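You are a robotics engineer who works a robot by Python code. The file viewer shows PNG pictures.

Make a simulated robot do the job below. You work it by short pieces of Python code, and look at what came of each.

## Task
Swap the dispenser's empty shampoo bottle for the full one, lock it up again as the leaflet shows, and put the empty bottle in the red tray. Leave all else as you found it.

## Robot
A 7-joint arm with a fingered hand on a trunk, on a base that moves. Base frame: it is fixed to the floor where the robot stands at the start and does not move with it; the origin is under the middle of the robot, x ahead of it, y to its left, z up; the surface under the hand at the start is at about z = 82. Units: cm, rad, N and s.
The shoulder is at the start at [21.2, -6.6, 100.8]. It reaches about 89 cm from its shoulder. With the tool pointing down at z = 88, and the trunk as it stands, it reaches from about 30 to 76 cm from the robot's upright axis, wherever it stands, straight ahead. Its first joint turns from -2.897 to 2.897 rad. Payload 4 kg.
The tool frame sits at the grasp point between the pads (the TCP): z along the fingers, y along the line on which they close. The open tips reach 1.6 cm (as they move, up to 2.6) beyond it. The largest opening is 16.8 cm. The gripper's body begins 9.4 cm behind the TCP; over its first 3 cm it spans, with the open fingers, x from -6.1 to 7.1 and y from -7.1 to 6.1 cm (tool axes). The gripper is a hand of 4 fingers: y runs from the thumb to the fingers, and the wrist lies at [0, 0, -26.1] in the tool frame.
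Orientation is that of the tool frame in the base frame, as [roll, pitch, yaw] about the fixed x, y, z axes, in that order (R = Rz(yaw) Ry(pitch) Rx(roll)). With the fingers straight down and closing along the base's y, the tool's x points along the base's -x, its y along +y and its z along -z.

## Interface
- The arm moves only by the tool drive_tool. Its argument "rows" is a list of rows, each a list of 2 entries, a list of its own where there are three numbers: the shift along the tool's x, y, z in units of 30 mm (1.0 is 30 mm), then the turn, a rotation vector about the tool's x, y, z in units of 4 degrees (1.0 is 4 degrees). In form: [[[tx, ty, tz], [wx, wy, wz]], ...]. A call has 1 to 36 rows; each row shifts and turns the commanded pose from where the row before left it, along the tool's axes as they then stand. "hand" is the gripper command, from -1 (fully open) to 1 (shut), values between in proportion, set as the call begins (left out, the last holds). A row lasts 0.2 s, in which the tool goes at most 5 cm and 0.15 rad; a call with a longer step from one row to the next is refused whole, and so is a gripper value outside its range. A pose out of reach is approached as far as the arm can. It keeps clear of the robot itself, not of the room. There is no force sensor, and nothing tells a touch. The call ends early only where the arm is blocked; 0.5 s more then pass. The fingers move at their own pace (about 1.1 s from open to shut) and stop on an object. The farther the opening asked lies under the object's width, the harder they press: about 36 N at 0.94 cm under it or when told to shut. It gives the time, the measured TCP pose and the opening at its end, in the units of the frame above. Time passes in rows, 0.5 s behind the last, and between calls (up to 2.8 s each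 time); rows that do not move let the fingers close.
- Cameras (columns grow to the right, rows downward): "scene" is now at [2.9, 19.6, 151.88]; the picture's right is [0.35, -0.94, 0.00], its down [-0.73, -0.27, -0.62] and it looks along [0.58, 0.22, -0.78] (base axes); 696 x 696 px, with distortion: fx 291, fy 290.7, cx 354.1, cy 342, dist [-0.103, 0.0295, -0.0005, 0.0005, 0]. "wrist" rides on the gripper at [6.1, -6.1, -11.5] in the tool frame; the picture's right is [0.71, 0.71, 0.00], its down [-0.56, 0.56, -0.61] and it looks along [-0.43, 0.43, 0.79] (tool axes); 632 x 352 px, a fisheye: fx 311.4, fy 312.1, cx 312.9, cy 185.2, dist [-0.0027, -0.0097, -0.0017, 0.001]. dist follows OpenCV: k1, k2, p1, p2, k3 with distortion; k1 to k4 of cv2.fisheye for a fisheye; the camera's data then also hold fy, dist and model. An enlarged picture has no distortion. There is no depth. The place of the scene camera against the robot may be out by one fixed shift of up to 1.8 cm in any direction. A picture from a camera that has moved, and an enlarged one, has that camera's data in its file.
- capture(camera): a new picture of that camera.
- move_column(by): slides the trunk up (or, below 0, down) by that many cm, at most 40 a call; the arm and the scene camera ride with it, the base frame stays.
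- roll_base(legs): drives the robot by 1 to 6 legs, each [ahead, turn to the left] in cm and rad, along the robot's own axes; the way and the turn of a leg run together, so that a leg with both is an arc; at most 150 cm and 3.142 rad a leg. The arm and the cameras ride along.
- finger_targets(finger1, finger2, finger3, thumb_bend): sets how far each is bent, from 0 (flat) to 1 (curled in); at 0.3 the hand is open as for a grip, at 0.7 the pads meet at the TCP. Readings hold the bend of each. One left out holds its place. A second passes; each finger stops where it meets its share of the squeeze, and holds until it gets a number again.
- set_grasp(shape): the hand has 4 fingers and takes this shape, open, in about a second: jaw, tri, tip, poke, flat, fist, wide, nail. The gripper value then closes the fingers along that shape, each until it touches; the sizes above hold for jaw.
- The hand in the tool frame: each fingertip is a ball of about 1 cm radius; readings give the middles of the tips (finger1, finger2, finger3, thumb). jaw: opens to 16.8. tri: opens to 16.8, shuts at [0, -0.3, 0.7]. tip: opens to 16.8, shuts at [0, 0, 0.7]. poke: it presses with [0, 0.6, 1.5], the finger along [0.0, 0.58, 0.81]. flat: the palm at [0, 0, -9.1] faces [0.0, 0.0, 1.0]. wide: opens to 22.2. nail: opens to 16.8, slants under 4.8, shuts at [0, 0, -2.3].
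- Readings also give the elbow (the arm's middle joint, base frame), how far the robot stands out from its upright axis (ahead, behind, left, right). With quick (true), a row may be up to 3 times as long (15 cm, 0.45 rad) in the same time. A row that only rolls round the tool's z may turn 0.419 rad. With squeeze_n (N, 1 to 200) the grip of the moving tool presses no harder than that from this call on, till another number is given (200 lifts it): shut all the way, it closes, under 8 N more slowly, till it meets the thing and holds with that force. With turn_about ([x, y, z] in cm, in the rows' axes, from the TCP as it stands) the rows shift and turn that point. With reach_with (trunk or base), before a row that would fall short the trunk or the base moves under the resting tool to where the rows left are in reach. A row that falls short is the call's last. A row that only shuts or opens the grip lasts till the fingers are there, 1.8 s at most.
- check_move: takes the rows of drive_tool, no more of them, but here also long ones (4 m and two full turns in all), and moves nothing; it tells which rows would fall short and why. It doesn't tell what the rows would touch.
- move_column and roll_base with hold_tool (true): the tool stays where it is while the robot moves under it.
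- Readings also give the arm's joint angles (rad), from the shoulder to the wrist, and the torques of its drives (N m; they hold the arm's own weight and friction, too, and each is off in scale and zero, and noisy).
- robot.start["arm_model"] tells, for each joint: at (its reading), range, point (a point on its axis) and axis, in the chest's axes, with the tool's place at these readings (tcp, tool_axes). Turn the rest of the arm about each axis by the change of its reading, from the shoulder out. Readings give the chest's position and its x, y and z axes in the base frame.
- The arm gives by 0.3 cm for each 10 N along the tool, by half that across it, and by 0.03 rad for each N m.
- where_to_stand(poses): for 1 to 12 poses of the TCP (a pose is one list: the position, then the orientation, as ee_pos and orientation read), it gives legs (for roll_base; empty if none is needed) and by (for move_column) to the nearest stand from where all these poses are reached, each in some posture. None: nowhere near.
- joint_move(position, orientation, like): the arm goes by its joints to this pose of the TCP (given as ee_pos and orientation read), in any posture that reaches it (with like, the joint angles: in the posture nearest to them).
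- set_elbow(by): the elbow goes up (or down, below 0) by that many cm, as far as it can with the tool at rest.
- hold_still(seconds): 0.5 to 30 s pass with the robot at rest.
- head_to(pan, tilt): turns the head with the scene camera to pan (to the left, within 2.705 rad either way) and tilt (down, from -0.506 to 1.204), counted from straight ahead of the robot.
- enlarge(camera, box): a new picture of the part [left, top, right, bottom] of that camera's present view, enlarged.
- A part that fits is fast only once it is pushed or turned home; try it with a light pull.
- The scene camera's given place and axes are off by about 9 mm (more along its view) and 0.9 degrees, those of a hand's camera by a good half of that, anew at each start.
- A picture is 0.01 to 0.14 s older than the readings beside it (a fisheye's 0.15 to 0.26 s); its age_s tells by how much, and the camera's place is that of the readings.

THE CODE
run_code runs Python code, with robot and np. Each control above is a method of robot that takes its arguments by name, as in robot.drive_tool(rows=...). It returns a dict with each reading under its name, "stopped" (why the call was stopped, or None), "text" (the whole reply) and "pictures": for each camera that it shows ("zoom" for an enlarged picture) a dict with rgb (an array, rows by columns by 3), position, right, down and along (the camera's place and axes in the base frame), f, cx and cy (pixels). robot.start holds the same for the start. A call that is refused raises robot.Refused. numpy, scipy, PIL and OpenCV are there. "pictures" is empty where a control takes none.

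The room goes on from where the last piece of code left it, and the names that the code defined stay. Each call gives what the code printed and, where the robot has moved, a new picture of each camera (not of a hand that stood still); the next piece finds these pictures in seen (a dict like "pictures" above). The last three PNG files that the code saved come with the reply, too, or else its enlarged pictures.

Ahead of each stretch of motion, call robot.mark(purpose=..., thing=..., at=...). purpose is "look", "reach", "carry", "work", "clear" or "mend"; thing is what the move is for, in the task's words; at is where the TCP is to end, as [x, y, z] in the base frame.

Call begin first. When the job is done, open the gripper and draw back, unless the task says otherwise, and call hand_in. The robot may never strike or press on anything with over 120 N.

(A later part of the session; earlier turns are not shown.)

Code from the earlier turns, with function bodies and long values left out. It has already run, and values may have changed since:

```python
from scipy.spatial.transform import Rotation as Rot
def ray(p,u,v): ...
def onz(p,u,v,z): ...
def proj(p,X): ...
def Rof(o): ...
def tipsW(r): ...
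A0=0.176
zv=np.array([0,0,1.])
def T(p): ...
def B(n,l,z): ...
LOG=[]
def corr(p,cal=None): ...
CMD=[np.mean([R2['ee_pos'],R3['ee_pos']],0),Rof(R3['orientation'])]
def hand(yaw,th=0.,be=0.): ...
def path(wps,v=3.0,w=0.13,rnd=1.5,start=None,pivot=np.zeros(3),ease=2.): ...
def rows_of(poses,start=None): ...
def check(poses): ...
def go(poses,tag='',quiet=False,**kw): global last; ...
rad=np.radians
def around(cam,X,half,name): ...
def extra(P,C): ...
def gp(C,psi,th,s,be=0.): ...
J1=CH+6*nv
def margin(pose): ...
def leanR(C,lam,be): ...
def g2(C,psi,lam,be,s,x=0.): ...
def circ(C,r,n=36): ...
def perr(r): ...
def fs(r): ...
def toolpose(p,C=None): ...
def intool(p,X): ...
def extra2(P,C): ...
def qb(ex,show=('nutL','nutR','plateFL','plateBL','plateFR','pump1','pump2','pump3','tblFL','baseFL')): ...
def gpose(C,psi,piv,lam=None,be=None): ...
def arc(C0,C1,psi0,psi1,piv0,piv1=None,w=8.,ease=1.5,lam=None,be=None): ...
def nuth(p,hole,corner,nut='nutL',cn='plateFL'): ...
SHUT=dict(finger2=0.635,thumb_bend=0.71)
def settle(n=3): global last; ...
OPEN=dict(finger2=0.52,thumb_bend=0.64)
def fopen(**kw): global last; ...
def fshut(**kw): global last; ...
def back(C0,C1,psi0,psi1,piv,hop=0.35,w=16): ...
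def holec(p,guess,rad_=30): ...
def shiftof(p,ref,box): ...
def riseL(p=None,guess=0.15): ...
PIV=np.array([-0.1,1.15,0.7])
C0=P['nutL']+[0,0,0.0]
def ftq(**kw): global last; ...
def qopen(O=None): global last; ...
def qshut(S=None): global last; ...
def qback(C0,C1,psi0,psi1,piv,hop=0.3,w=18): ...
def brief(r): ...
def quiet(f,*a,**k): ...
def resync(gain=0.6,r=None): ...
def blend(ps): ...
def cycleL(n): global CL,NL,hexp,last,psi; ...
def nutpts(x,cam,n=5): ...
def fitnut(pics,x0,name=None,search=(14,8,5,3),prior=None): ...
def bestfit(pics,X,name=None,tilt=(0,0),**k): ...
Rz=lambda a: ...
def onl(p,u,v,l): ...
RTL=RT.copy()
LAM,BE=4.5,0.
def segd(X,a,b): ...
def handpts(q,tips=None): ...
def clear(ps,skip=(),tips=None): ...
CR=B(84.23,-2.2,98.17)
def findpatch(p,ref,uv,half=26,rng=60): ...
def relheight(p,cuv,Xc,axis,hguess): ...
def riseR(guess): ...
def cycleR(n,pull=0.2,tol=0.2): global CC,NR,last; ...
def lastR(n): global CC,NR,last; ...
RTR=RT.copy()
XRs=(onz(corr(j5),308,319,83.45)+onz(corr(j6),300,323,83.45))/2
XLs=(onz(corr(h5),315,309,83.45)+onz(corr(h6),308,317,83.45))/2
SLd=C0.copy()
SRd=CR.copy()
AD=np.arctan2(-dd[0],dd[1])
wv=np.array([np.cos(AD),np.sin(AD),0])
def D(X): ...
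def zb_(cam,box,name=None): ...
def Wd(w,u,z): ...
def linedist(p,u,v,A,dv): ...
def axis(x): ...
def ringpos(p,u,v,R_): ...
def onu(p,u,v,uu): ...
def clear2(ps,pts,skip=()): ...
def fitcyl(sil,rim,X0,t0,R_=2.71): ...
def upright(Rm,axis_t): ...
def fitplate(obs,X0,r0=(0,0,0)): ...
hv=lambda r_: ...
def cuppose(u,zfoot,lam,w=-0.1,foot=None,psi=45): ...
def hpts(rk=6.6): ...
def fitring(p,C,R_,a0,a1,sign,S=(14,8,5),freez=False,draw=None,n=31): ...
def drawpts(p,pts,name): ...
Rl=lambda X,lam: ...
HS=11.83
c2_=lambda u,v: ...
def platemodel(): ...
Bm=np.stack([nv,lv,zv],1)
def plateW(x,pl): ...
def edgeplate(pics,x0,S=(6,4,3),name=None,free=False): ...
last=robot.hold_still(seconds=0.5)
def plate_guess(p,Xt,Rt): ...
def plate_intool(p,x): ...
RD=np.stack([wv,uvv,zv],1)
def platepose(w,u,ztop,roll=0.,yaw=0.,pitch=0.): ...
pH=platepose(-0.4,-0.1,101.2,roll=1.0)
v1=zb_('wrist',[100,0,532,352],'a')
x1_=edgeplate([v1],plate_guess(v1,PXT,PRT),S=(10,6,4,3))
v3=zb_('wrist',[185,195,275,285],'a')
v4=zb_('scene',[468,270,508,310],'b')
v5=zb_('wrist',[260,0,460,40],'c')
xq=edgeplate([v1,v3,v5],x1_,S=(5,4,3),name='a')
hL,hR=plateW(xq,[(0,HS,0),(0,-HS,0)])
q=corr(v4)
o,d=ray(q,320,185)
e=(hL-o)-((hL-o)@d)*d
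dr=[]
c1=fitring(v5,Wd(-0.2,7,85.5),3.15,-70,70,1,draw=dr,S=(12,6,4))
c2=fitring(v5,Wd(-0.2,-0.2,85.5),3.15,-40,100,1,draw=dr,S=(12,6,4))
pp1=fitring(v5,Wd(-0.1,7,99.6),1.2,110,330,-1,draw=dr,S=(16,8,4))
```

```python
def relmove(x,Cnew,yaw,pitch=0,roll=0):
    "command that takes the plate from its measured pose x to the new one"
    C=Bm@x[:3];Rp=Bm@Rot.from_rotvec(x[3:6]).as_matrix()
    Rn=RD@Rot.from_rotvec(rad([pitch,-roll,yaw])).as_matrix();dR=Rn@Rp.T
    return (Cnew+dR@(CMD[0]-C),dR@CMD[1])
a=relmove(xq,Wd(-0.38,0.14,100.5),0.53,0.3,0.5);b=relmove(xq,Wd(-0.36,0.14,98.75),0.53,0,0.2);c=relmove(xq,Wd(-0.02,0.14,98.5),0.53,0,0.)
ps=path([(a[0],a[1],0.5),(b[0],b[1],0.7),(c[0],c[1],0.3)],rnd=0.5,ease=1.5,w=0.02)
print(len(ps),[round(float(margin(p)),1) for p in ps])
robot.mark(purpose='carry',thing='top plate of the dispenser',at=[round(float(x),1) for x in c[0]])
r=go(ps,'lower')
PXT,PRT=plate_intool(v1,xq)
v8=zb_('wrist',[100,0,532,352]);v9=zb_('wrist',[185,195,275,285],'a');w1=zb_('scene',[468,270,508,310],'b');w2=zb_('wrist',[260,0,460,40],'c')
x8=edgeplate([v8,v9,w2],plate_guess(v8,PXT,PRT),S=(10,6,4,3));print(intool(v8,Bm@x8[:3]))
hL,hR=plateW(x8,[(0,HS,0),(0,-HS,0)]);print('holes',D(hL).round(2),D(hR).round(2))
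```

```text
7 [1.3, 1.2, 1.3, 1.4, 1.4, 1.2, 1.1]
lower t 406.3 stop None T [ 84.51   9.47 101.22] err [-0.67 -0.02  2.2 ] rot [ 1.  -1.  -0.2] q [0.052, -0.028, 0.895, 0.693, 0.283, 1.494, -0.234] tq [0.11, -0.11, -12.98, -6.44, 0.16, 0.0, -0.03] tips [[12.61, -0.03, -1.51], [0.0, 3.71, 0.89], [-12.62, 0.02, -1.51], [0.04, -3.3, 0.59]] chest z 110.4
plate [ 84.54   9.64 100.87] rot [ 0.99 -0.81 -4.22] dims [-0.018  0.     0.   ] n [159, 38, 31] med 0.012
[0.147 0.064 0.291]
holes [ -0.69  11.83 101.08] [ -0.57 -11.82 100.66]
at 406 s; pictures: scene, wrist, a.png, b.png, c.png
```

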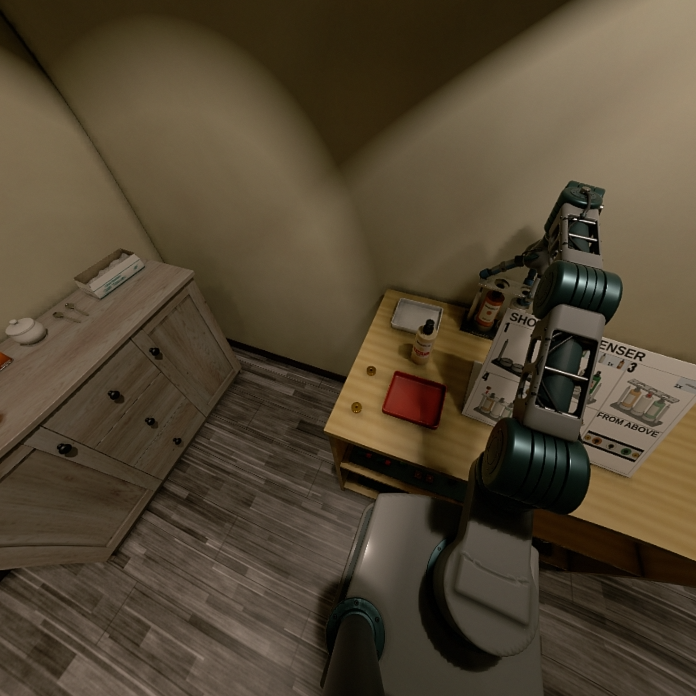

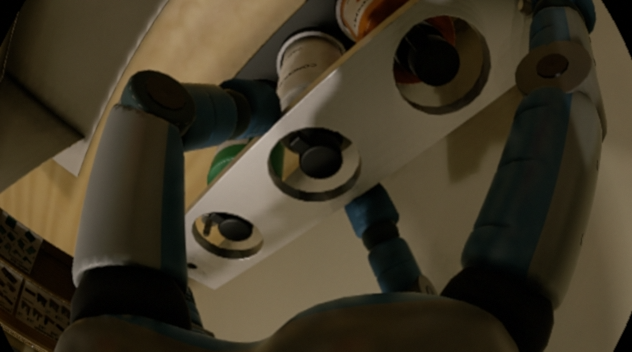

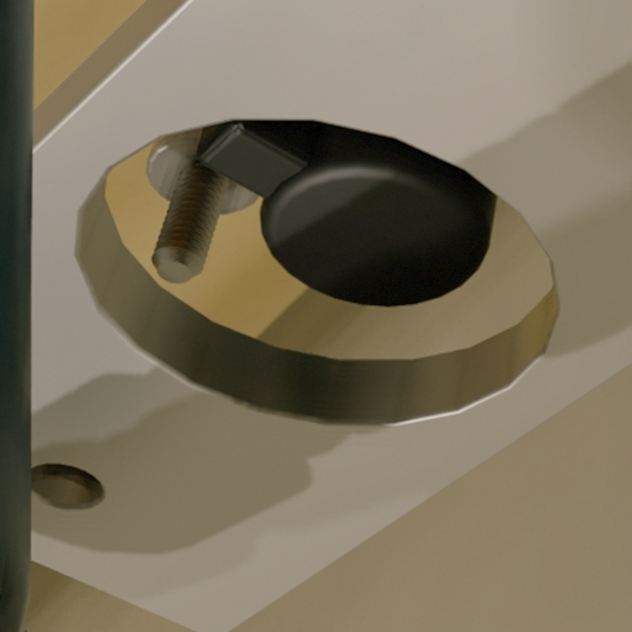

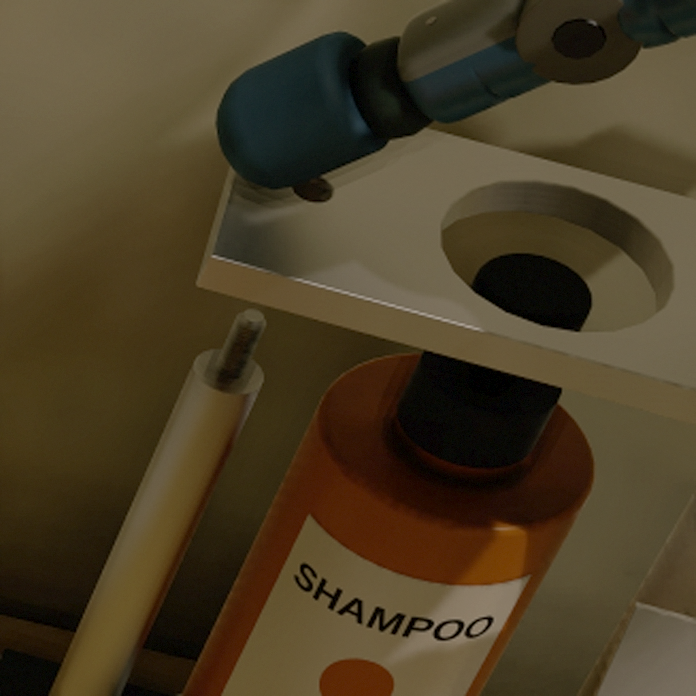

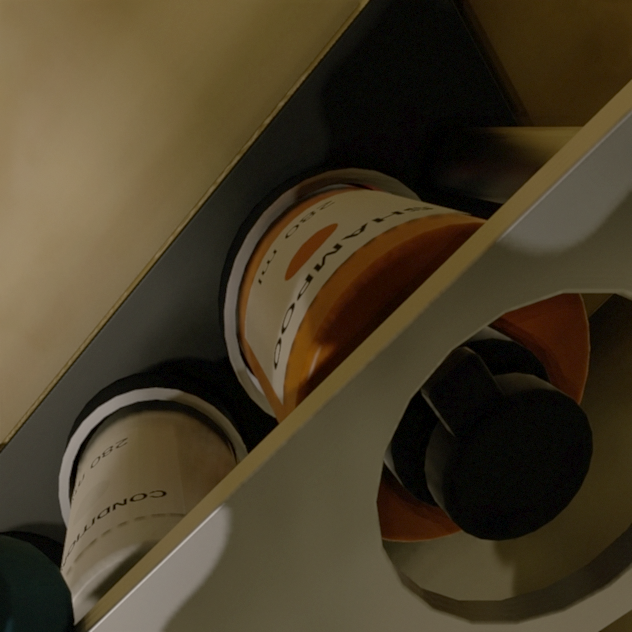

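```python
print(last['text'])
print(rows_of(ps,start=pH))
```

```text
time: 406.3
ee_pos: [81.55, 24.12, 101.22]
orientation: [3.083, 0.018, 1.676]
gripper_width: 11.7
shape: fingers
bend: [0.0, 0.57, 0.01, 0.58]
fingertips: [[12.61, -0.03, -1.51], [0.0, 3.71, 0.89], [-12.62, 0.02, -1.51], [0.04, -3.3, 0.59]]
joint angles: [0.052, -0.028, 0.895, 0.693, 0.283, 1.494, -0.234]
joint torques: [0.11, -0.11, -12.98, -6.44, 0.16, 0.0, -0.03]
elbow: [51.69, 22.31, 123.88]
out of reach, approached as far as the arm can: row 2 (row 2: the arm can't take that pose from this posture; short by 0.3 cm and 0.017 rad)
joints allow a turn about the tool's z of: [3.316, -2.793]
trunk travel left (down, up): [-59.0, 0.0]
robot x, y, heading: [6.96, 15.8, 0.174]
stands out: [82.9, 26.4, 26.7, 26.7]
chest position: [6.69, 15.73, 110.4]
chest axes: [[0.9844, 0.1759, -0.0003], [-0.1759, 0.9844, 0.0], [0.0002, 0.0, 1.0]]
head pan, tilt: [0.354, 0.897]
[[[0.01315520542791031, 0.01154063732675035, 0.04669397379134314], [0.02754679379414034, -0.055235034882775286, -0.05132269471092737]], [[0.03047271045653981, 0.02449341233923262, 0.1401812137334817], [0.06977674251781038, -0.1369671833846801, -0.12481729680024062]], [[0.008989803404377862, -0.00510450498919818, 0.2045468184036271], [0.027124933564703094, -0.026661096420855724, -0.0021571572188927956]], [[0.007126062399084049, -0.007556006312027575, 0.209041949450438], [0.02712493356470318, -0.02666109642085551, -0.0021571572188972023]], [[0.00529000438587057, 0.018947093411000263, 0.15726889715082912], [0.028623499619042935, -0.01794931628056726, -0.0018170194277463906]], [[0.0010446577162537382, 0.06279376844575077, 0.05416420815687074], [0.029113892432700857, 0.0002686526082382542, -0.0010312510385584578]], [[0.0003358112410063985, 0.02334852758838371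, 0.018699298846067077], [0.010586869975527602, 9.769185754113332e-05, -0.00037500037765587164]]]
at 406 s; pictures: none, as the robot has not moved
```

```python
print([(j['range']) for j in robot.start['arm_model']['joints']] if 'joints' in robot.start['arm_model'] else robot.start['arm_model'])
CMD[0]=np.array(last['ee_pos']);CMD[1]=Rof(last['orientation'])
r=robot.check_move(rows=[[[0,0,0],[0,0,0]]]);print(r['text']);print(tipsW(last).round(2))
for rl in (1.0,0.6,0.3,0):
    a=relmove(x8,Wd(-0.42,0.14,100.3),0.53,0.3,1.1);b=relmove(x8,Wd(-0.36,0.14,98.75),0.53,0,rl);c=relmove(x8,Wd(-0.02,0.14,98.5),0.53,0,rl);d=relmove(x8,Wd(-0.02,0.14,96.7),0.53,0,0)
    ps=path([(a[0],a[1],0.5),(b[0],b[1],0.7),(c[0],c[1],0.3),(d[0],d[1],0.5)],rnd=0.5,ease=1.5,w=0.02);print(rl,end=' ');check(ps)
print([(t,l['joint angles'][3:6]) for t,l in LOG[-14:]])
```

```text
{'at': [0.41068, -0.38467, -0.12741, 1.69821, -0.31765, 1.57062, -1.27915], 'range': [[-2.86234, 2.86234], [-2.35619, 2.35619], [-1.46608, 2.05949], [0.03491, 2.56563], [-1.46608, 1.46608], [-2.00713, 2.00713], [-3.00197, 3.00197]], 'point': [[6.0, 0.0, -15.97], [21.22, -6.63, -7.97], [21.22, -6.63, 0.01], [21.45, -6.64, 26.48], [42.6, -7.19, 30.07], [49.77, -5.03, 30.07], [49.77, -5.03, 23.07]], 'axis': [[0.0, 0.0, -1.0], [0.0, 0.0, -1.0], [0.026, 0.9997, 0.0], [0.026, 0.9997, 0.0], [0.0, 0.0, -1.0], [-0.2875, 0.9578, 0.0], [0.0001, 0.0001, -1.0]], 'slides': [False, False, False, False, False, False, False], 'tcp': [49.77, -5.03, 3.99], 'tool_axes': [[-1.0, 0.0, -0.0001], [0.0, 1.0, 0.0001], [0.0001, 0.0001, -1.0]]}
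every row is in reach
fingertips at the last pose, as now bent (base frame): [[80.2, 36.8, 102.4], [85.3, 24.6, 100.4], [82.8, 11.7, 102.9], [78.3, 23.9, 100.3]]
[[ 80.11  36.67 102.5 ]
 [ 85.29  24.5  100.55]
 [ 82.8   11.59 102.96]
 [ 78.31  23.8  100.44]]
1.0 10 every row is in reach
fingertips at the last pose, as now bent (base frame): [[80.7, 37.0, 98.0], [85.9, 24.8, 96.2], [83.4, 12.0, 98.9], [78.9, 24.1, 96.2]]
0.6 10 every row is in reach
fingertips at the last pose, as now bent (base frame): [[80.8, 37.0, 98.0], [85.9, 24.8, 96.2], [83.5, 12.0, 98.9], [78.9, 24.1, 96.2]]
0.3 10 every row is in reach
fingertips at the last pose, as now bent (base frame): [[80.7, 37.0, 98.0], [85.9, 24.8, 96.2], [83.4, 12.0, 98.9], [78.9, 24.1, 96.2]]
0 10 every row is in reach
fingertips at the last pose, as now bent (base frame): [[80.7, 37.0, 98.0], [85.9, 24.8, 96.2], [83.4, 12.0, 98.9], [78.9, 24.1, 96.2]]
[('down', [0.674, 0.024, 1.422]), ('hop', [0.625, 0.03, 1.436]), ('close', [0.625, 0.026, 1.436]), ('carry', [1.67, 0.01, 0.967]), ('hop', [0.689, -0.005, 1.398]), ('close', [0.668, -0.005, 1.407]), ('carry', [0.66, 0.012, 1.47]), ('down', [0.682, -0.028, 1.407]), ('toplate', [2.248, 0.002, 1.023]), ('pre', [2.386, 0.003, 0.588]), ('down', [2.402, 0.003, 0.485]), ('lift', [2.365, 0.003, 0.663]), ('carry', [0.693, 0.279, 1.494]), ('lower', [0.693, 0.283, 1.494])]
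at 406 s; pictures: scene, wrist
```

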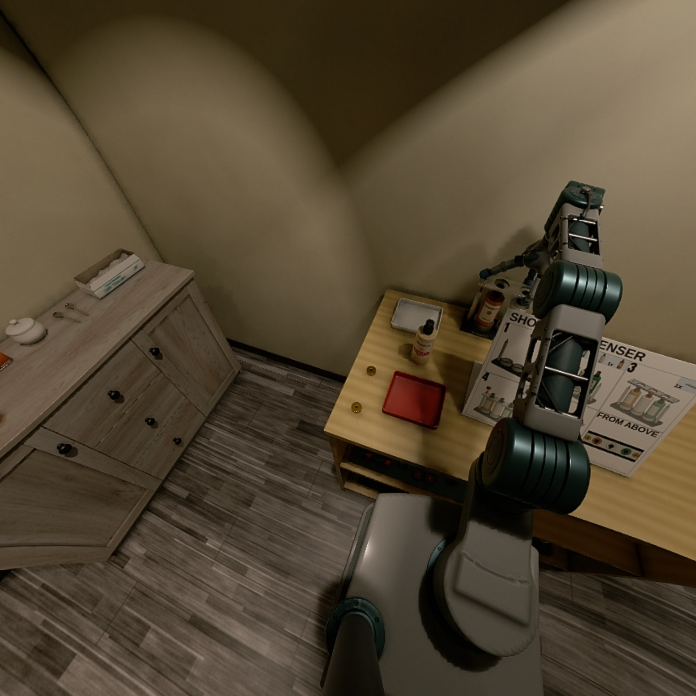

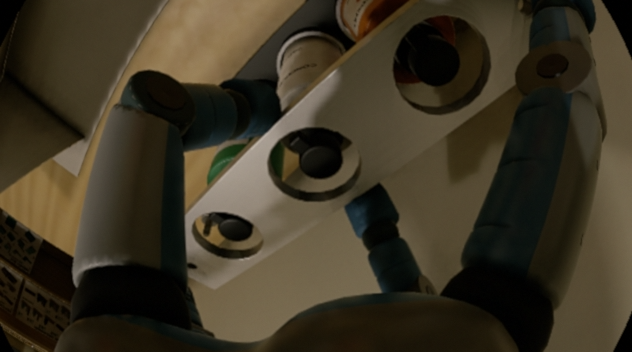

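```python
def studs(x,pR,uvR,pS,uvH,uvL,z=97.38):
    hL,hR=plateW(x,[(0,HS,0),(0,-HS,0)])
    q=corr(pS);o,d=ray(q,*uvH);e=(hL-o)-((hL-o)@d)*d;q['position']=q['position']+e
    print('holes',D(hL).round(2),D(hR).round(2),'studs',D(onz(q,*uvL,z)).round(2),D(onz(corr(pR),*uvR,z)).round(2))
studs(x8,v9,(174,271),w1,(313.5,189),(251,318))
c1=fitring(w2,Wd(-0.1,7.3,85.5),3.15,-70,70,1,S=(12,6,4));c2=fitring(w2,Wd(-0.05,0.1,85.5),3.15,-40,100,1,S=(12,6,4))
```

```text
holes [ -0.69  11.83 101.08] [ -0.57 -11.82 100.66] studs [-0.15 11.87 97.38] [ -0.02 -12.08  97.38]
ring 3.15 D [-0.31  7.14 85.5 ] n 31 res 0.005
ring 3.15 D [-0.25 -0.08 85.5 ] n 31 res 0.007
at 406 s; pictures: none, as the robot has not moved
```

```python
a=relmove(x8,Wd(-0.60,-0.03,100.2),0.55,0.95,0.9);b=relmove(x8,Wd(-0.56,-0.04,98.95),0.55,0.7,0.5);c=relmove(x8,Wd(-0.25,-0.05,98.7),0.55,0.6,0.3)
ps=path([(a[0],a[1],0.5),(b[0],b[1],0.6),(c[0],c[1],0.3)],rnd=0.5,ease=1.5,w=0.02)
rc=check(ps)
if 'every row' in rc['text']:
    robot.mark(purpose='carry',thing='top plate of the dispenser',at=[round(float(x),1) for x in c[0]])
    r=go(ps,'lower');print([l for l in r['text'].split('\n') if 'reach' in l])
def lookplate():
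    global wA,wB,wC,sA,xP,PXT,PRT
    wA=zb_('wrist',[100,0,532,352]);wB=zb_('wrist',[175,205,275,305],'a');sA=zb_('scene',[466,272,506,312],'b');wC=zb_('wrist',[260,0,460,40],'c')
    xP=edgeplate([wA,wB,wC],plate_guess(wA,PXT,PRT),S=(10,6,4,3));print('in tool',intool(wA,Bm@xP[:3]));PXT,PRT=plate_intool(wA,xP)
    hL,hR=plateW(xP,[(0,HS,0),(0,-HS,0)]);print('holes',D(hL).round(2),D(hR).round(2))
    c1=fitring(wC,Wd(-0.2,7.2,85.5),3.15,-70,50,1,S=(14,8,4));c2=fitring(wC,Wd(-0.15,0.,85.5),3.15,-30,80,1,S=(14,8,4))
lookplate()
```

```text
7 every row is in reach
fingertips at the last pose, as now bent (base frame): [[80.5, 36.8, 100.1], [85.7, 24.6, 98.2], [83.2, 11.7, 100.8], [78.7, 23.9, 98.2]]
lower t 407.9 stop None T [85.09  9.5  98.96] err [ 0.2   0.11 -0.09] rot [ 0.1  0.2 -0.3] q [0.063, -0.037, 0.939, 0.691, 0.243, 1.463, -0.195] tq [0.06, 0.25, -13.43, -6.48, 0.16, -0.04, -0.03] tips [[12.61, -0.03, -1.51], [0.0, 3.71, 0.89], [-12.62, 0.02, -1.51], [0.04, -3.3, 0.59]] chest z 110.4
[]
plate [85.12  9.63 98.65] rot [ 0.68 -0.28 -4.05] dims [-0.016  0.    -0.   ] n [158, 40, 33] med 0.011
in tool [0.144 0.065 0.29 ]
holes [-0.14 11.86 98.79] [  0.05 -11.79  98.51]
ring 3.15 D [-0.03  7.19 85.5 ] n 31 res 0.005
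ring 3.15 D [ 0.05 -0.01 85.5 ] n 31 res 0.004
at 408 s; pictures: scene, wrist, a.png, b.png, c.png
```

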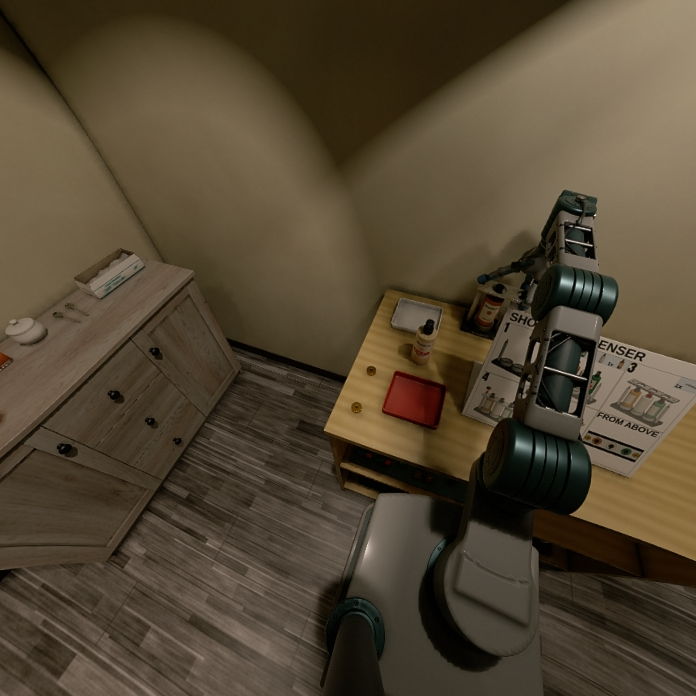

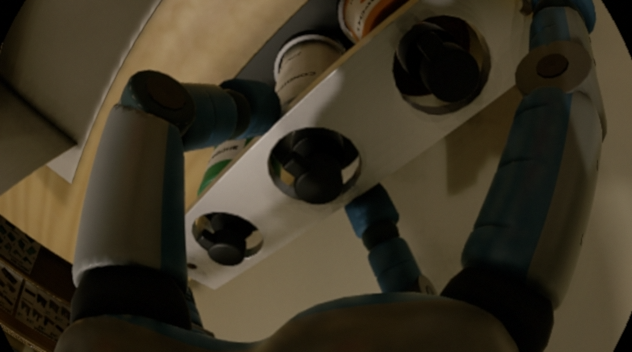

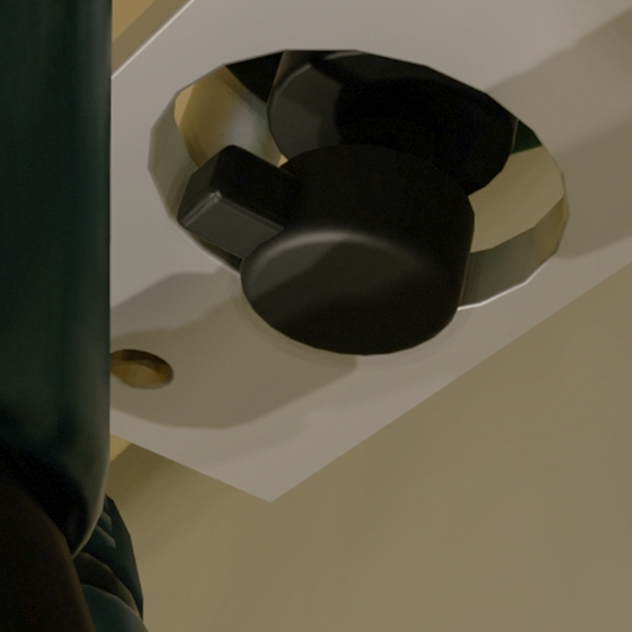

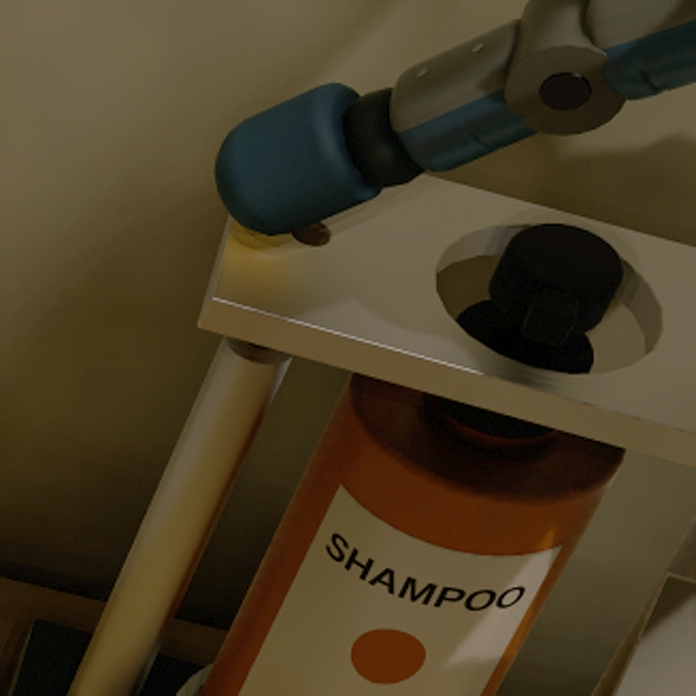

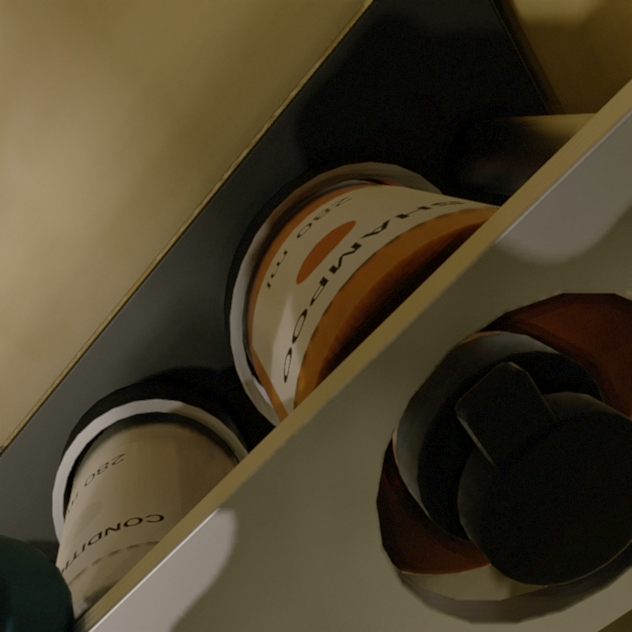

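```python
Cn=Bm@xP[:3]
a=relmove(xP,Cn+wv*0.07-zv*0.3,0.56,0.6,0.3);b=relmove(xP,Cn+wv*0.07-zv*1.55,0.56,0.45,0.1)
ps=path([(a[0],a[1],0.25),(b[0],b[1],0.3)],rnd=0.3,ease=1.5,w=0.02)
rc=check(ps)
if 'every row' in rc['text']:
    robot.mark(purpose='carry',thing='top plate of the dispenser',at=[round(float(x),1) for x in b[0]])
    r=go(ps,'seat');print([l for l in r['text'].split('\n') if 'reach' in l])
    lookplate()
```

```text
7 every row is in reach
fingertips at the last pose, as now bent (base frame): [[80.6, 36.8, 98.5], [85.7, 24.6, 96.7], [83.3, 11.8, 99.3], [78.8, 23.9, 96.7]]
seat t 409.5 stop None T [85.11  9.52 97.52] err [0.15 0.14 0.02] rot [ 0.3 -0.  -0. ] q [0.07, -0.035, 0.932, 0.756, 0.164, 1.407, -0.131] tq [0.5, 0.15, -13.18, -6.49, -0.11, -0.11, 0.05] tips [[12.61, -0.03, -1.51], [0.0, 3.71, 0.89], [-12.62, 0.02, -1.51], [0.04, -3.3, 0.59]] chest z 110.4
[]
plate [85.14  9.62 97.22] rot [ 0.87 -0.25 -3.92] dims [-0.023  0.    -0.   ] n [134, 31, 26] med 0.012
in tool [0.144 0.062 0.296]
holes [-0.14 11.86 97.4 ] [  0.1  -11.8   97.03]
ring 3.15 D [-0.16  7.2  85.5 ] n 31 res 0.005
ring 3.15 D [-0.1 -0.  85.5] n 31 res 0.006
at 410 s; pictures: scene, wrist, a.png, b.png, c.png
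```

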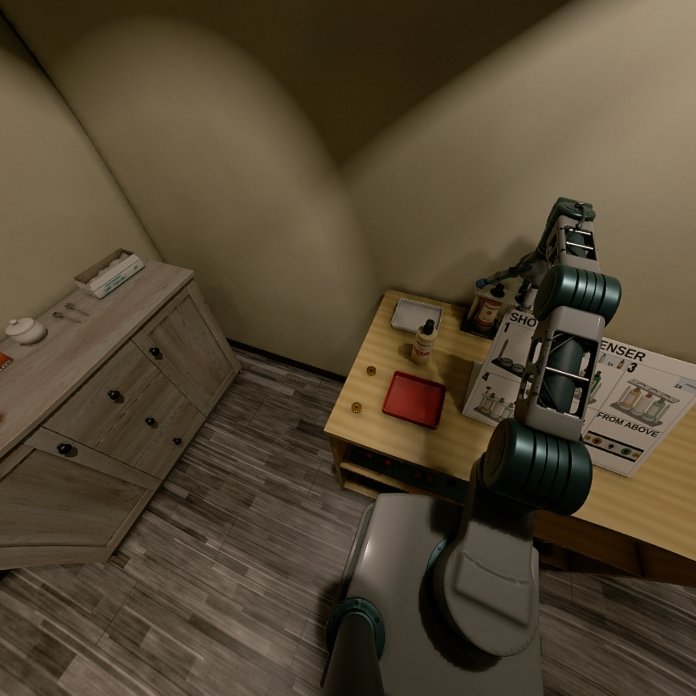

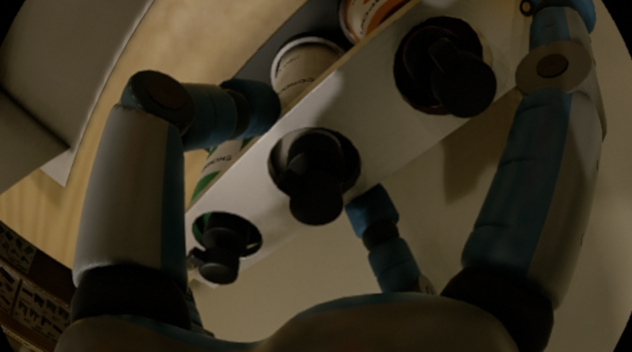

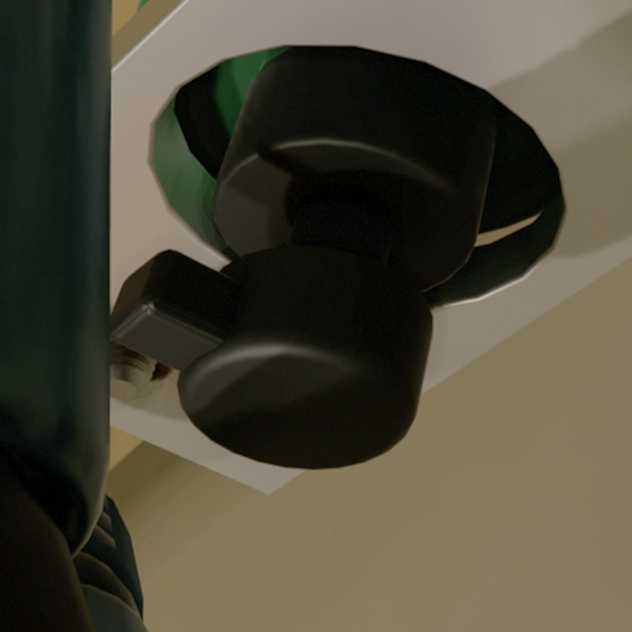

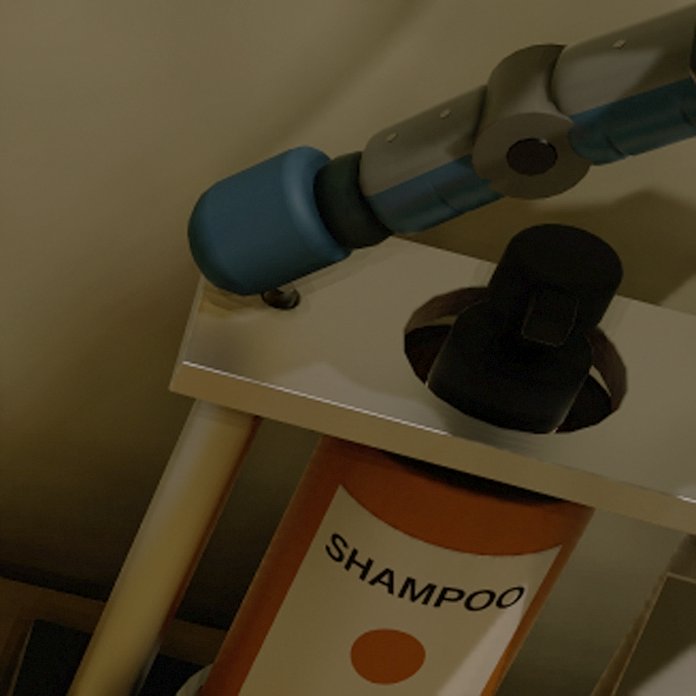

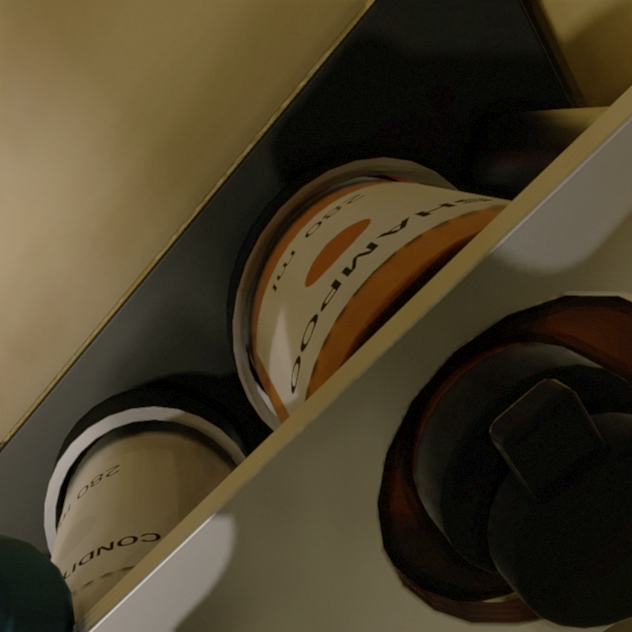

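```python
g=CMD[0]-zv*0.38-wv*0.04
robot.mark(purpose='carry',thing='top plate of the dispenser',at=[round(float(x),1) for x in g])
r=go(path([(g,CMD[1].copy())],v=0.3,ease=1),'seat2')
quiet(lookplate);print(xP[:3],np.degrees(xP[3:6]))
robot.mark(purpose='clear',thing='top plate of the dispenser',at=[round(float(x),1) for x in g+zv*6])
last=robot.finger_targets(finger2=0.52,thumb_bend=0.52);fs(last)
lookplate()
```

```text
seat2 t 410.3 stop None T [85.    9.45 97.1 ] err [ 0.08  0.07 -0.02] rot [ 0.3  0.2 -0.1] q [0.07, -0.035, 0.934, 0.764, 0.152, 1.396, -0.12] tq [0.46, 0.13, -12.62, -5.66, -0.1, -0.3, 0.04] tips [[12.61, -0.03, -1.51], [0.0, 3.71, 0.89], [-12.62, 0.02, -1.51], [0.04, -3.3, 0.59]] chest z 110.4
[85.135  9.632 96.835] [-0.473 -0.261 -4.122]
411.5 [0.0, 0.52, 0.01, 0.52] [[12.61, -0.03, -1.51], [0.02, 4.64, 0.74], [-12.62, 0.02, -1.51], [0.02, -4.73, 0.72]] (array([ 0.1 ,  0.06, -0.06]), array([0.3, 0.1, 0. ])) [0.41, 0.01, -12.5, -5.78, 0.06, -0.02, -0.03]
plate [85.07  9.64 96.87] rot [-0.15  0.46 -3.99] dims [-0.025  0.    -0.   ] n [126, 25, 26] med 0.012
in tool [ 0.15  -0.014  0.222]
holes [-0.21 11.87 96.84] [  0.01 -11.79  96.9 ]
ring 3.15 D [-0.21  7.2  85.5 ] n 31 res 0.005
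ring 3.15 D [-0.14 -0.04 85.5 ] n 31 res 0.006
at 411 s; pictures: scene, wrist, a.png, b.png, c.png
```

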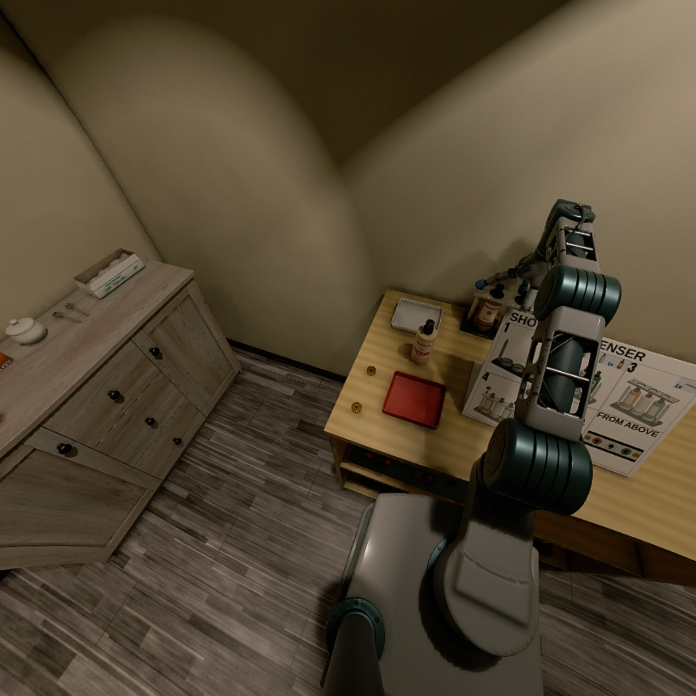

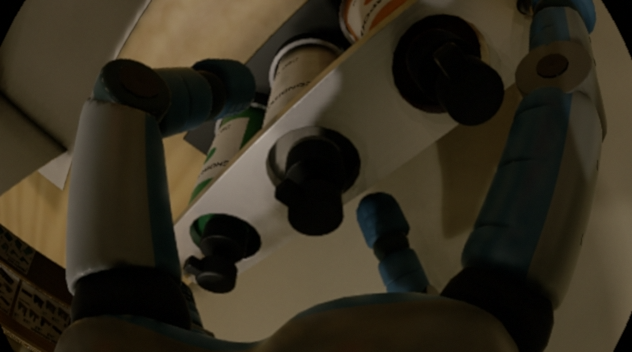

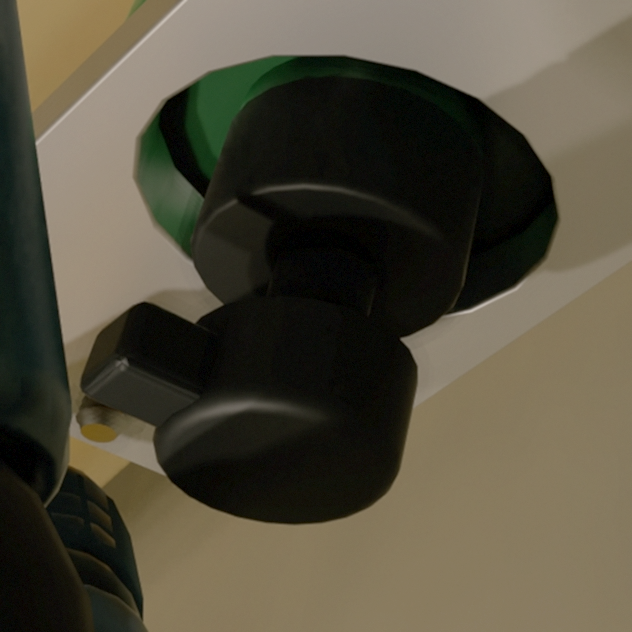

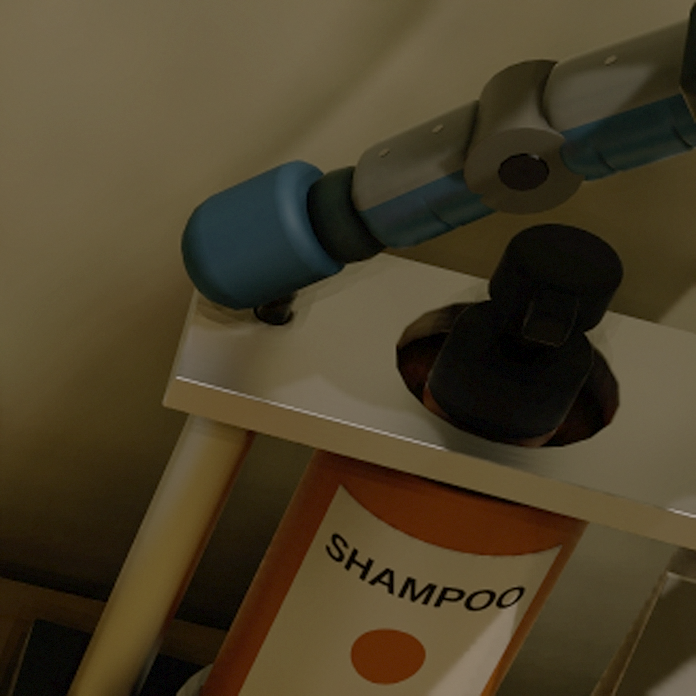

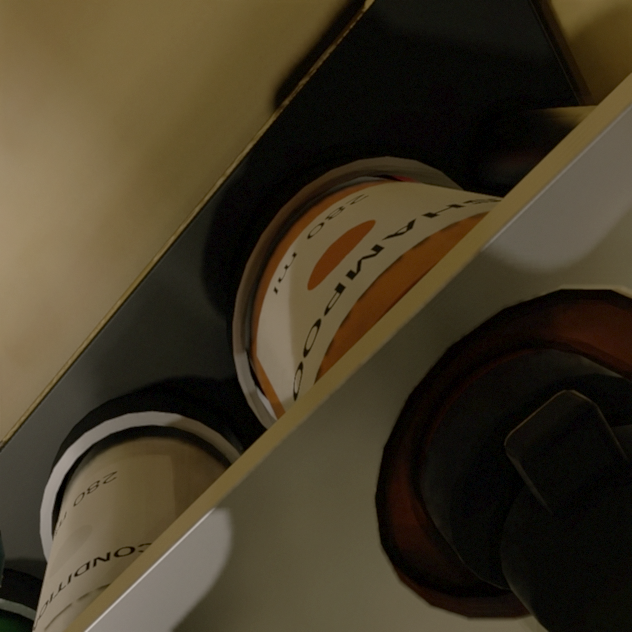

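```python
STL,STR=plateW(xP,[(0,HS,0),(0,-HS,0)])
print('nuts',T(XLs),T(XRs),'RTL',np.degrees(Rot.from_matrix(hand(A0+rad(90)).T@RTL).as_rotvec()).round(1),np.degrees(Rot.from_matrix(hand(A0+rad(90)).T@RTR).as_rotvec()).round(1),PIV,OPEN,SHUT,LAM,BE,T(C0),T(CR))
resync(0.7)
NP0=np.array([-0.1,1.15,0.55])
NL_=B(56.28,45.35,83.45)
gN=NL_-RTL@NP0;hovN=gN+zv*7
a=CMD[0]+zv*5.4
ps=path([(a,leanR(a,4,0)@hand(AD),2.2),(B(78,20,103.3),hand(AD+rad(5),rad(2))),(B(72,36,103),hand(A0+rad(30))),(B(58.5,44,100),hand(A0+rad(80))),(hovN,RTL)],v=4.0,rnd=1.3)
HP=[(t+[0,0,0.1],1.3) for t in np.array(last['fingertips'])]+[(np.array(a,float),1.4) for a in ([9.3,0,-4.8],[-9.3,0,-4.8],[0,7.2,-3.8],[0,-7.2,-3.8])]+[(np.array([7,-7,-12.5]),3.),(np.array([0,0,-26.]),7.5),(np.array([0,0,-16.]),7.3)]
print(len(ps),[round(float(margin(p)),1) for p in ps][:8]);clear2(ps[1:],HP);check(ps)
for t,l in LOG:
    if t in('turn','turn1','first') or 'turn' in t: print(t,l['time'],l['joint torques'][6],end='; ')
```

```text
nuts [56.303 45.158 83.45 ] [44.04  45.146 83.45 ] RTL [-3.3 -3.3 -0. ] [-2.5 -0.  -0. ] [-0.1   1.15  0.7 ] {'finger2': 0.52, 'thumb_bend': 0.64} {'finger2': 0.635, 'thumb_bend': 0.71} 4.5 0.0 [86.094 21.384 98.171] [84.23 -2.2  98.17]
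21 [1.8, 1.6, 1.5, 2.3, 3.9, 5.6, 6.9, 7.6]
{'leaf': (3.6, 5), 'leafL': (3.6, 5), 'p1': (1.6, 4), 'p2': (1.8, 0), 'p3': (3.1, 0), 'post1': (1.8, 0), 'post2': (2.3, 0), 'b1': (4.8, 0), 'b3': (5.1, 0), 'leafback': (3.2, 5), 'cond': (5.8, 11), 'condp': (2.5, 10), 'b2': (2.6, 0), 'wall': 1.1}
21 every row is in reach
fingertips at the last pose, as now bent (base frame): [[35.1, 51.2, 91.7], [46.8, 58.1, 90.4], [59.9, 55.5, 93.0], [48.4, 48.9, 89.9]]
turn 26.0 -0.12; turn 28.3 0.0; turn 44.8 0.05; turn 53.0 0.0; turn 61.1 -0.03; turn 69.2 -0.03; turn 77.1 0.06; turn 85.2 0.0; turn 91.6 0.0; turn 98.0 -0.07; turn 104.4 -0.08; turn 110.8 -0.08; turn 117.1 -0.05; turn 123.8 -0.1; turn 130.2 -0.06; turn 136.9 0.06; turn 143.5 0.01; turn 150.4 0.03; turn 156.9 -0.05; turn 163.7 -0.03; turn 187.1 0.04; turn 195.2 -0.02; turn 202.4 -0.04; turn 209.4 -0.11; turn 216.3 -0.13; turn 223.1 -0.11; turn 229.3 -0.11; turn 235.7 -0.11; turn 242.4 -0.05; turn 249.6 -0.12; turn 256.3 -0.14; turn 263.0 -0.03; turn 269.5 -0.15; turn 276.0 -0.09; turn 282.8 -0.13; turn 289.3 -0.02; turn 296.0 0.04;
at 411 s; pictures: scene, wrist
```

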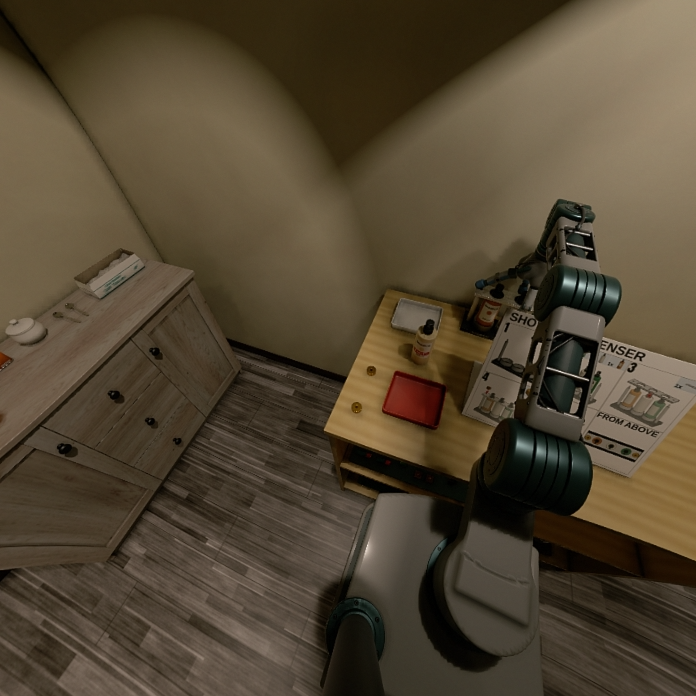

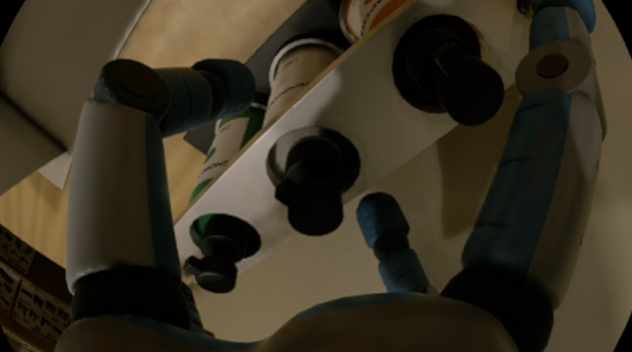

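```python
for t,l in LOG:
    if 160<l['time']<184 or 294<l['time']<312: print(t,l['time'],T(l['ee_pos']).round(2),'tipsz',tipsW(l)[:,2].round(2),np.array(l['fingertips']).round(1).tolist(),l['joint angles'][3:6])
for nm,C in (('L',C0),('R',CR)):
  for th in (2,3,4,4.5):
    out=[]
    for psi in (48,42,20,0,-20,-42,-48):
        Rm=hand(AD+rad(psi),rad(th));out.append(round(float(margin((C+zv*0.45-Rm@np.array([-0.1,1.15,0.55]),Rm))),1))
    print(nm,th,out)
  print(nm,'std',[round(float(margin(gpose(C+zv*0.3,psi,PIV,4.5,0))),1) for psi in (48,42,0,-42,-48)],np.degrees(np.arctan2((C-J1)[1],(C-J1)[0])-AD))
```

```text
turn 163.7 [84.9  20.9  99.29] tipsz [98.19 98.57 99.06 98.56] [[6.4, -0.0, 0.7], [0.1, 3.1, 0.9], [-7.9, -0.1, 0.7], [-0.0, -1.0, 0.7]] [0.403, -0.7, 1.593]
lift 165.2 [ 85.03  20.73 100.88] tipsz [ 99.77 100.12 100.66 100.38] [[6.4, -0.0, 0.7], [0.0, 3.1, 0.9], [-7.9, -0.1, 0.7], [0.0, -0.9, 0.4]] [0.45, -0.539, 1.6]
carry 170.1 [56.43 44.23 86.14] tipsz [85.04 85.39 85.91 85.64] [[6.4, -0.0, 0.7], [0.0, 3.1, 0.9], [-7.9, -0.1, 0.7], [0.0, -0.9, 0.4]] [1.29, -0.066, 0.941]
down 171.8 [56.2  44.1  84.04] tipsz [82.92 83.32 83.75 83.13] [[6.4, 0.0, 0.8], [0.0, 2.9, 0.9], [-7.9, -0.1, 0.7], [-0.0, -1.1, 0.8]] [1.302, -0.065, 0.901]
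rise 174.4 [56.09 44.1  87.39] tipsz [86.2  86.9  87.15 86.56] [[7.9, -0.0, 0.7], [0.0, 4.9, 0.8], [-7.9, -0.1, 0.7], [-0.0, -2.4, 0.7]] [1.318, -0.068, 0.955]
hoverR 179.9 [ 83.66  -1.2  101.93] tipsz [101.59 101.59 100.83 101.15] [[7.9, -0.0, 0.7], [0.0, 4.9, 0.8], [-7.9, -0.1, 0.7], [0.0, -2.3, 0.6]] [0.468, 0.213, 1.59]
downR 181.3 [83.55 -1.38 98.92] tipsz [98.5  98.49 97.9  98.18] [[7.9, -0.0, 0.7], [0.0, 4.9, 0.8], [-7.9, -0.1, 0.7], [0.0, -2.3, 0.6]] [0.393, 0.298, 1.587]
turn 296.0 [83.23 -2.74 99.39] tipsz [98.17 98.68 99.18 98.76] [[7.9, -0.0, 0.7], [0.0, 3.1, 0.8], [-7.9, -0.1, 0.7], [-0.0, -0.9, 0.6]] [0.422, 0.297, 1.599]
carry 303.6 [44.24 44.03 86.17] tipsz [85.41 85.48 85.49 85.53] [[7.9, -0.0, 0.7], [0.0, 3.1, 0.8], [-7.9, -0.1, 0.7], [-0.0, -0.9, 0.6]] [2.154, -0.017, 0.613]
down 305.1 [44.12 44.28 84.01] tipsz [83.25 83.32 83.33 83.37] [[7.9, -0.0, 0.7], [0.0, 3.1, 0.8], [-7.9, -0.1, 0.7], [-0.0, -0.9, 0.6]] [2.157, -0.016, 0.545]
rise 307.4 [44.03 44.17 87.63] tipsz [86.88 87.13 86.94 86.89] [[7.9, -0.0, 0.7], [0.0, 4.8, 0.7], [-7.9, -0.1, 0.7], [-0.0, -2.5, 0.6]] [2.138, -0.019, 0.672]
col 308.2 [44.17 44.39 88.94] tipsz [88.21 88.43 88.24 88.21] [[7.9, -0.0, 0.7], [0.0, 4.8, 0.7], [-7.9, -0.1, 0.7], [-0.0, -2.5, 0.6]] [2.11, -0.019, 0.677]
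L 2 [0.6, 0.7, 0.9, 0.9, 0.6, 0.0, -0.1]
L 3 [0.9, 1.1, 1.4, 1.4, 1.0, 0.3, 0.1]
L 4 [1.3, 1.5, 1.9, 1.8, 1.4, 0.6, 0.3]
L 4.5 [1.5, 1.7, 2.1, 2.1, 1.6, 0.8, 0.5]
L std [2.0, 2.0, 2.1, 1.6, 1.5] 10.245440161200888
R 2 [0.3, 0.5, 1.0, 1.2, 1.2, 0.8, 0.7]
R 3 [0.6, 0.8, 1.4, 1.7, 1.6, 1.2, 1.1]
R 4 [0.9, 1.1, 1.8, 2.2, 2.1, 1.6, 1.4]
R 4.5 [1.0, 1.3, 2.0, 2.4, 2.3, 1.8, 1.6]
R std [2.0, 2.1, 2.4, 2.2, 2.1] -8.951341902575301
at 411 s; pictures: none, as the robot has not moved
```

```python
RPK=hand(A0+rad(90),rad(3.3),rad(-1.5))
gN=NL_-RPK@NP0;hovN=gN+zv*4.5
ps=path([(a,leanR(a,4,0)@hand(AD),2.2),(B(78,20,103.3),hand(AD+rad(5),rad(2))),(B(72,36,103),hand(A0+rad(30))),(B(58.5,44,99),hand(A0+rad(80))),(hovN,RPK)],v=4.0,rnd=1.3)
clear2(ps[1:],HP);rc=check(ps)
assert 'every row' in rc['text']
robot.mark(purpose='reach',thing='left nut of the dispenser',at=[round(float(x),1) for x in gN])
r=go(ps,'tonut')
last=robot.finger_targets(finger1=0.372,finger3=0.372,**OPEN);fs(last)
y1=around('wrist',NL_,55,'a');y2=around('scene',Wd(0,6,94),45,'b')
```

```text
{'leaf': (3.5, 5), 'leafL': (3.5, 5), 'p1': (1.4, 4), 'p2': (1.8, 0), 'p3': (3.1, 0), 'post1': (1.8, 0), 'post2': (2.2, 0), 'b1': (4.8, 0), 'b3': (5.0, 0), 'leafback': (3.0, 5), 'cond': (5.5, 12), 'condp': (2.4, 11), 'b2': (2.6, 0), 'wall': 1.1}
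22 every row is in reach
fingertips at the last pose, as now bent (base frame): [[35.2, 51.2, 89.6], [46.8, 58.1, 87.9], [60.0, 55.5, 90.2], [48.4, 48.9, 87.4]]
tonut t 416.3 stop None T [56.26 44.25 88.2 ] err [ 0.09  0.08 -0.23] rot [-0.3  0.2  0.1] q [-0.129, -0.702, 0.419, 2.0, -0.026, 0.668, -0.721] tq [0.62, -0.19, -8.67, -4.28, -0.1, -0.2, 0.03] tips [[12.61, -0.03, -1.51], [0.02, 4.64, 0.74], [-12.62, 0.02, -1.51], [0.02, -4.73, 0.72]] chest z 110.89
417.5 [0.29, 0.52, 0.3, 0.64] [[9.51, -0.08, 0.61], [0.02, 4.64, 0.74], [-9.36, -0.05, 0.54], [0.02, -2.22, 0.7]] (array([ 0.12,  0.1 , -0.21]), array([-0.3,  0.2, -0.1])) [0.51, 0.26, -8.4, -4.39, -0.06, -0.05, 0.0]
a [269, 77, 379, 187] predicted at [310.6 332.2] f 1694.1
b [451, 257, 541, 347] predicted at [343.7 355.2] f 2066.9
at 417 s; pictures: scene, wrist, a.png, b.png
```

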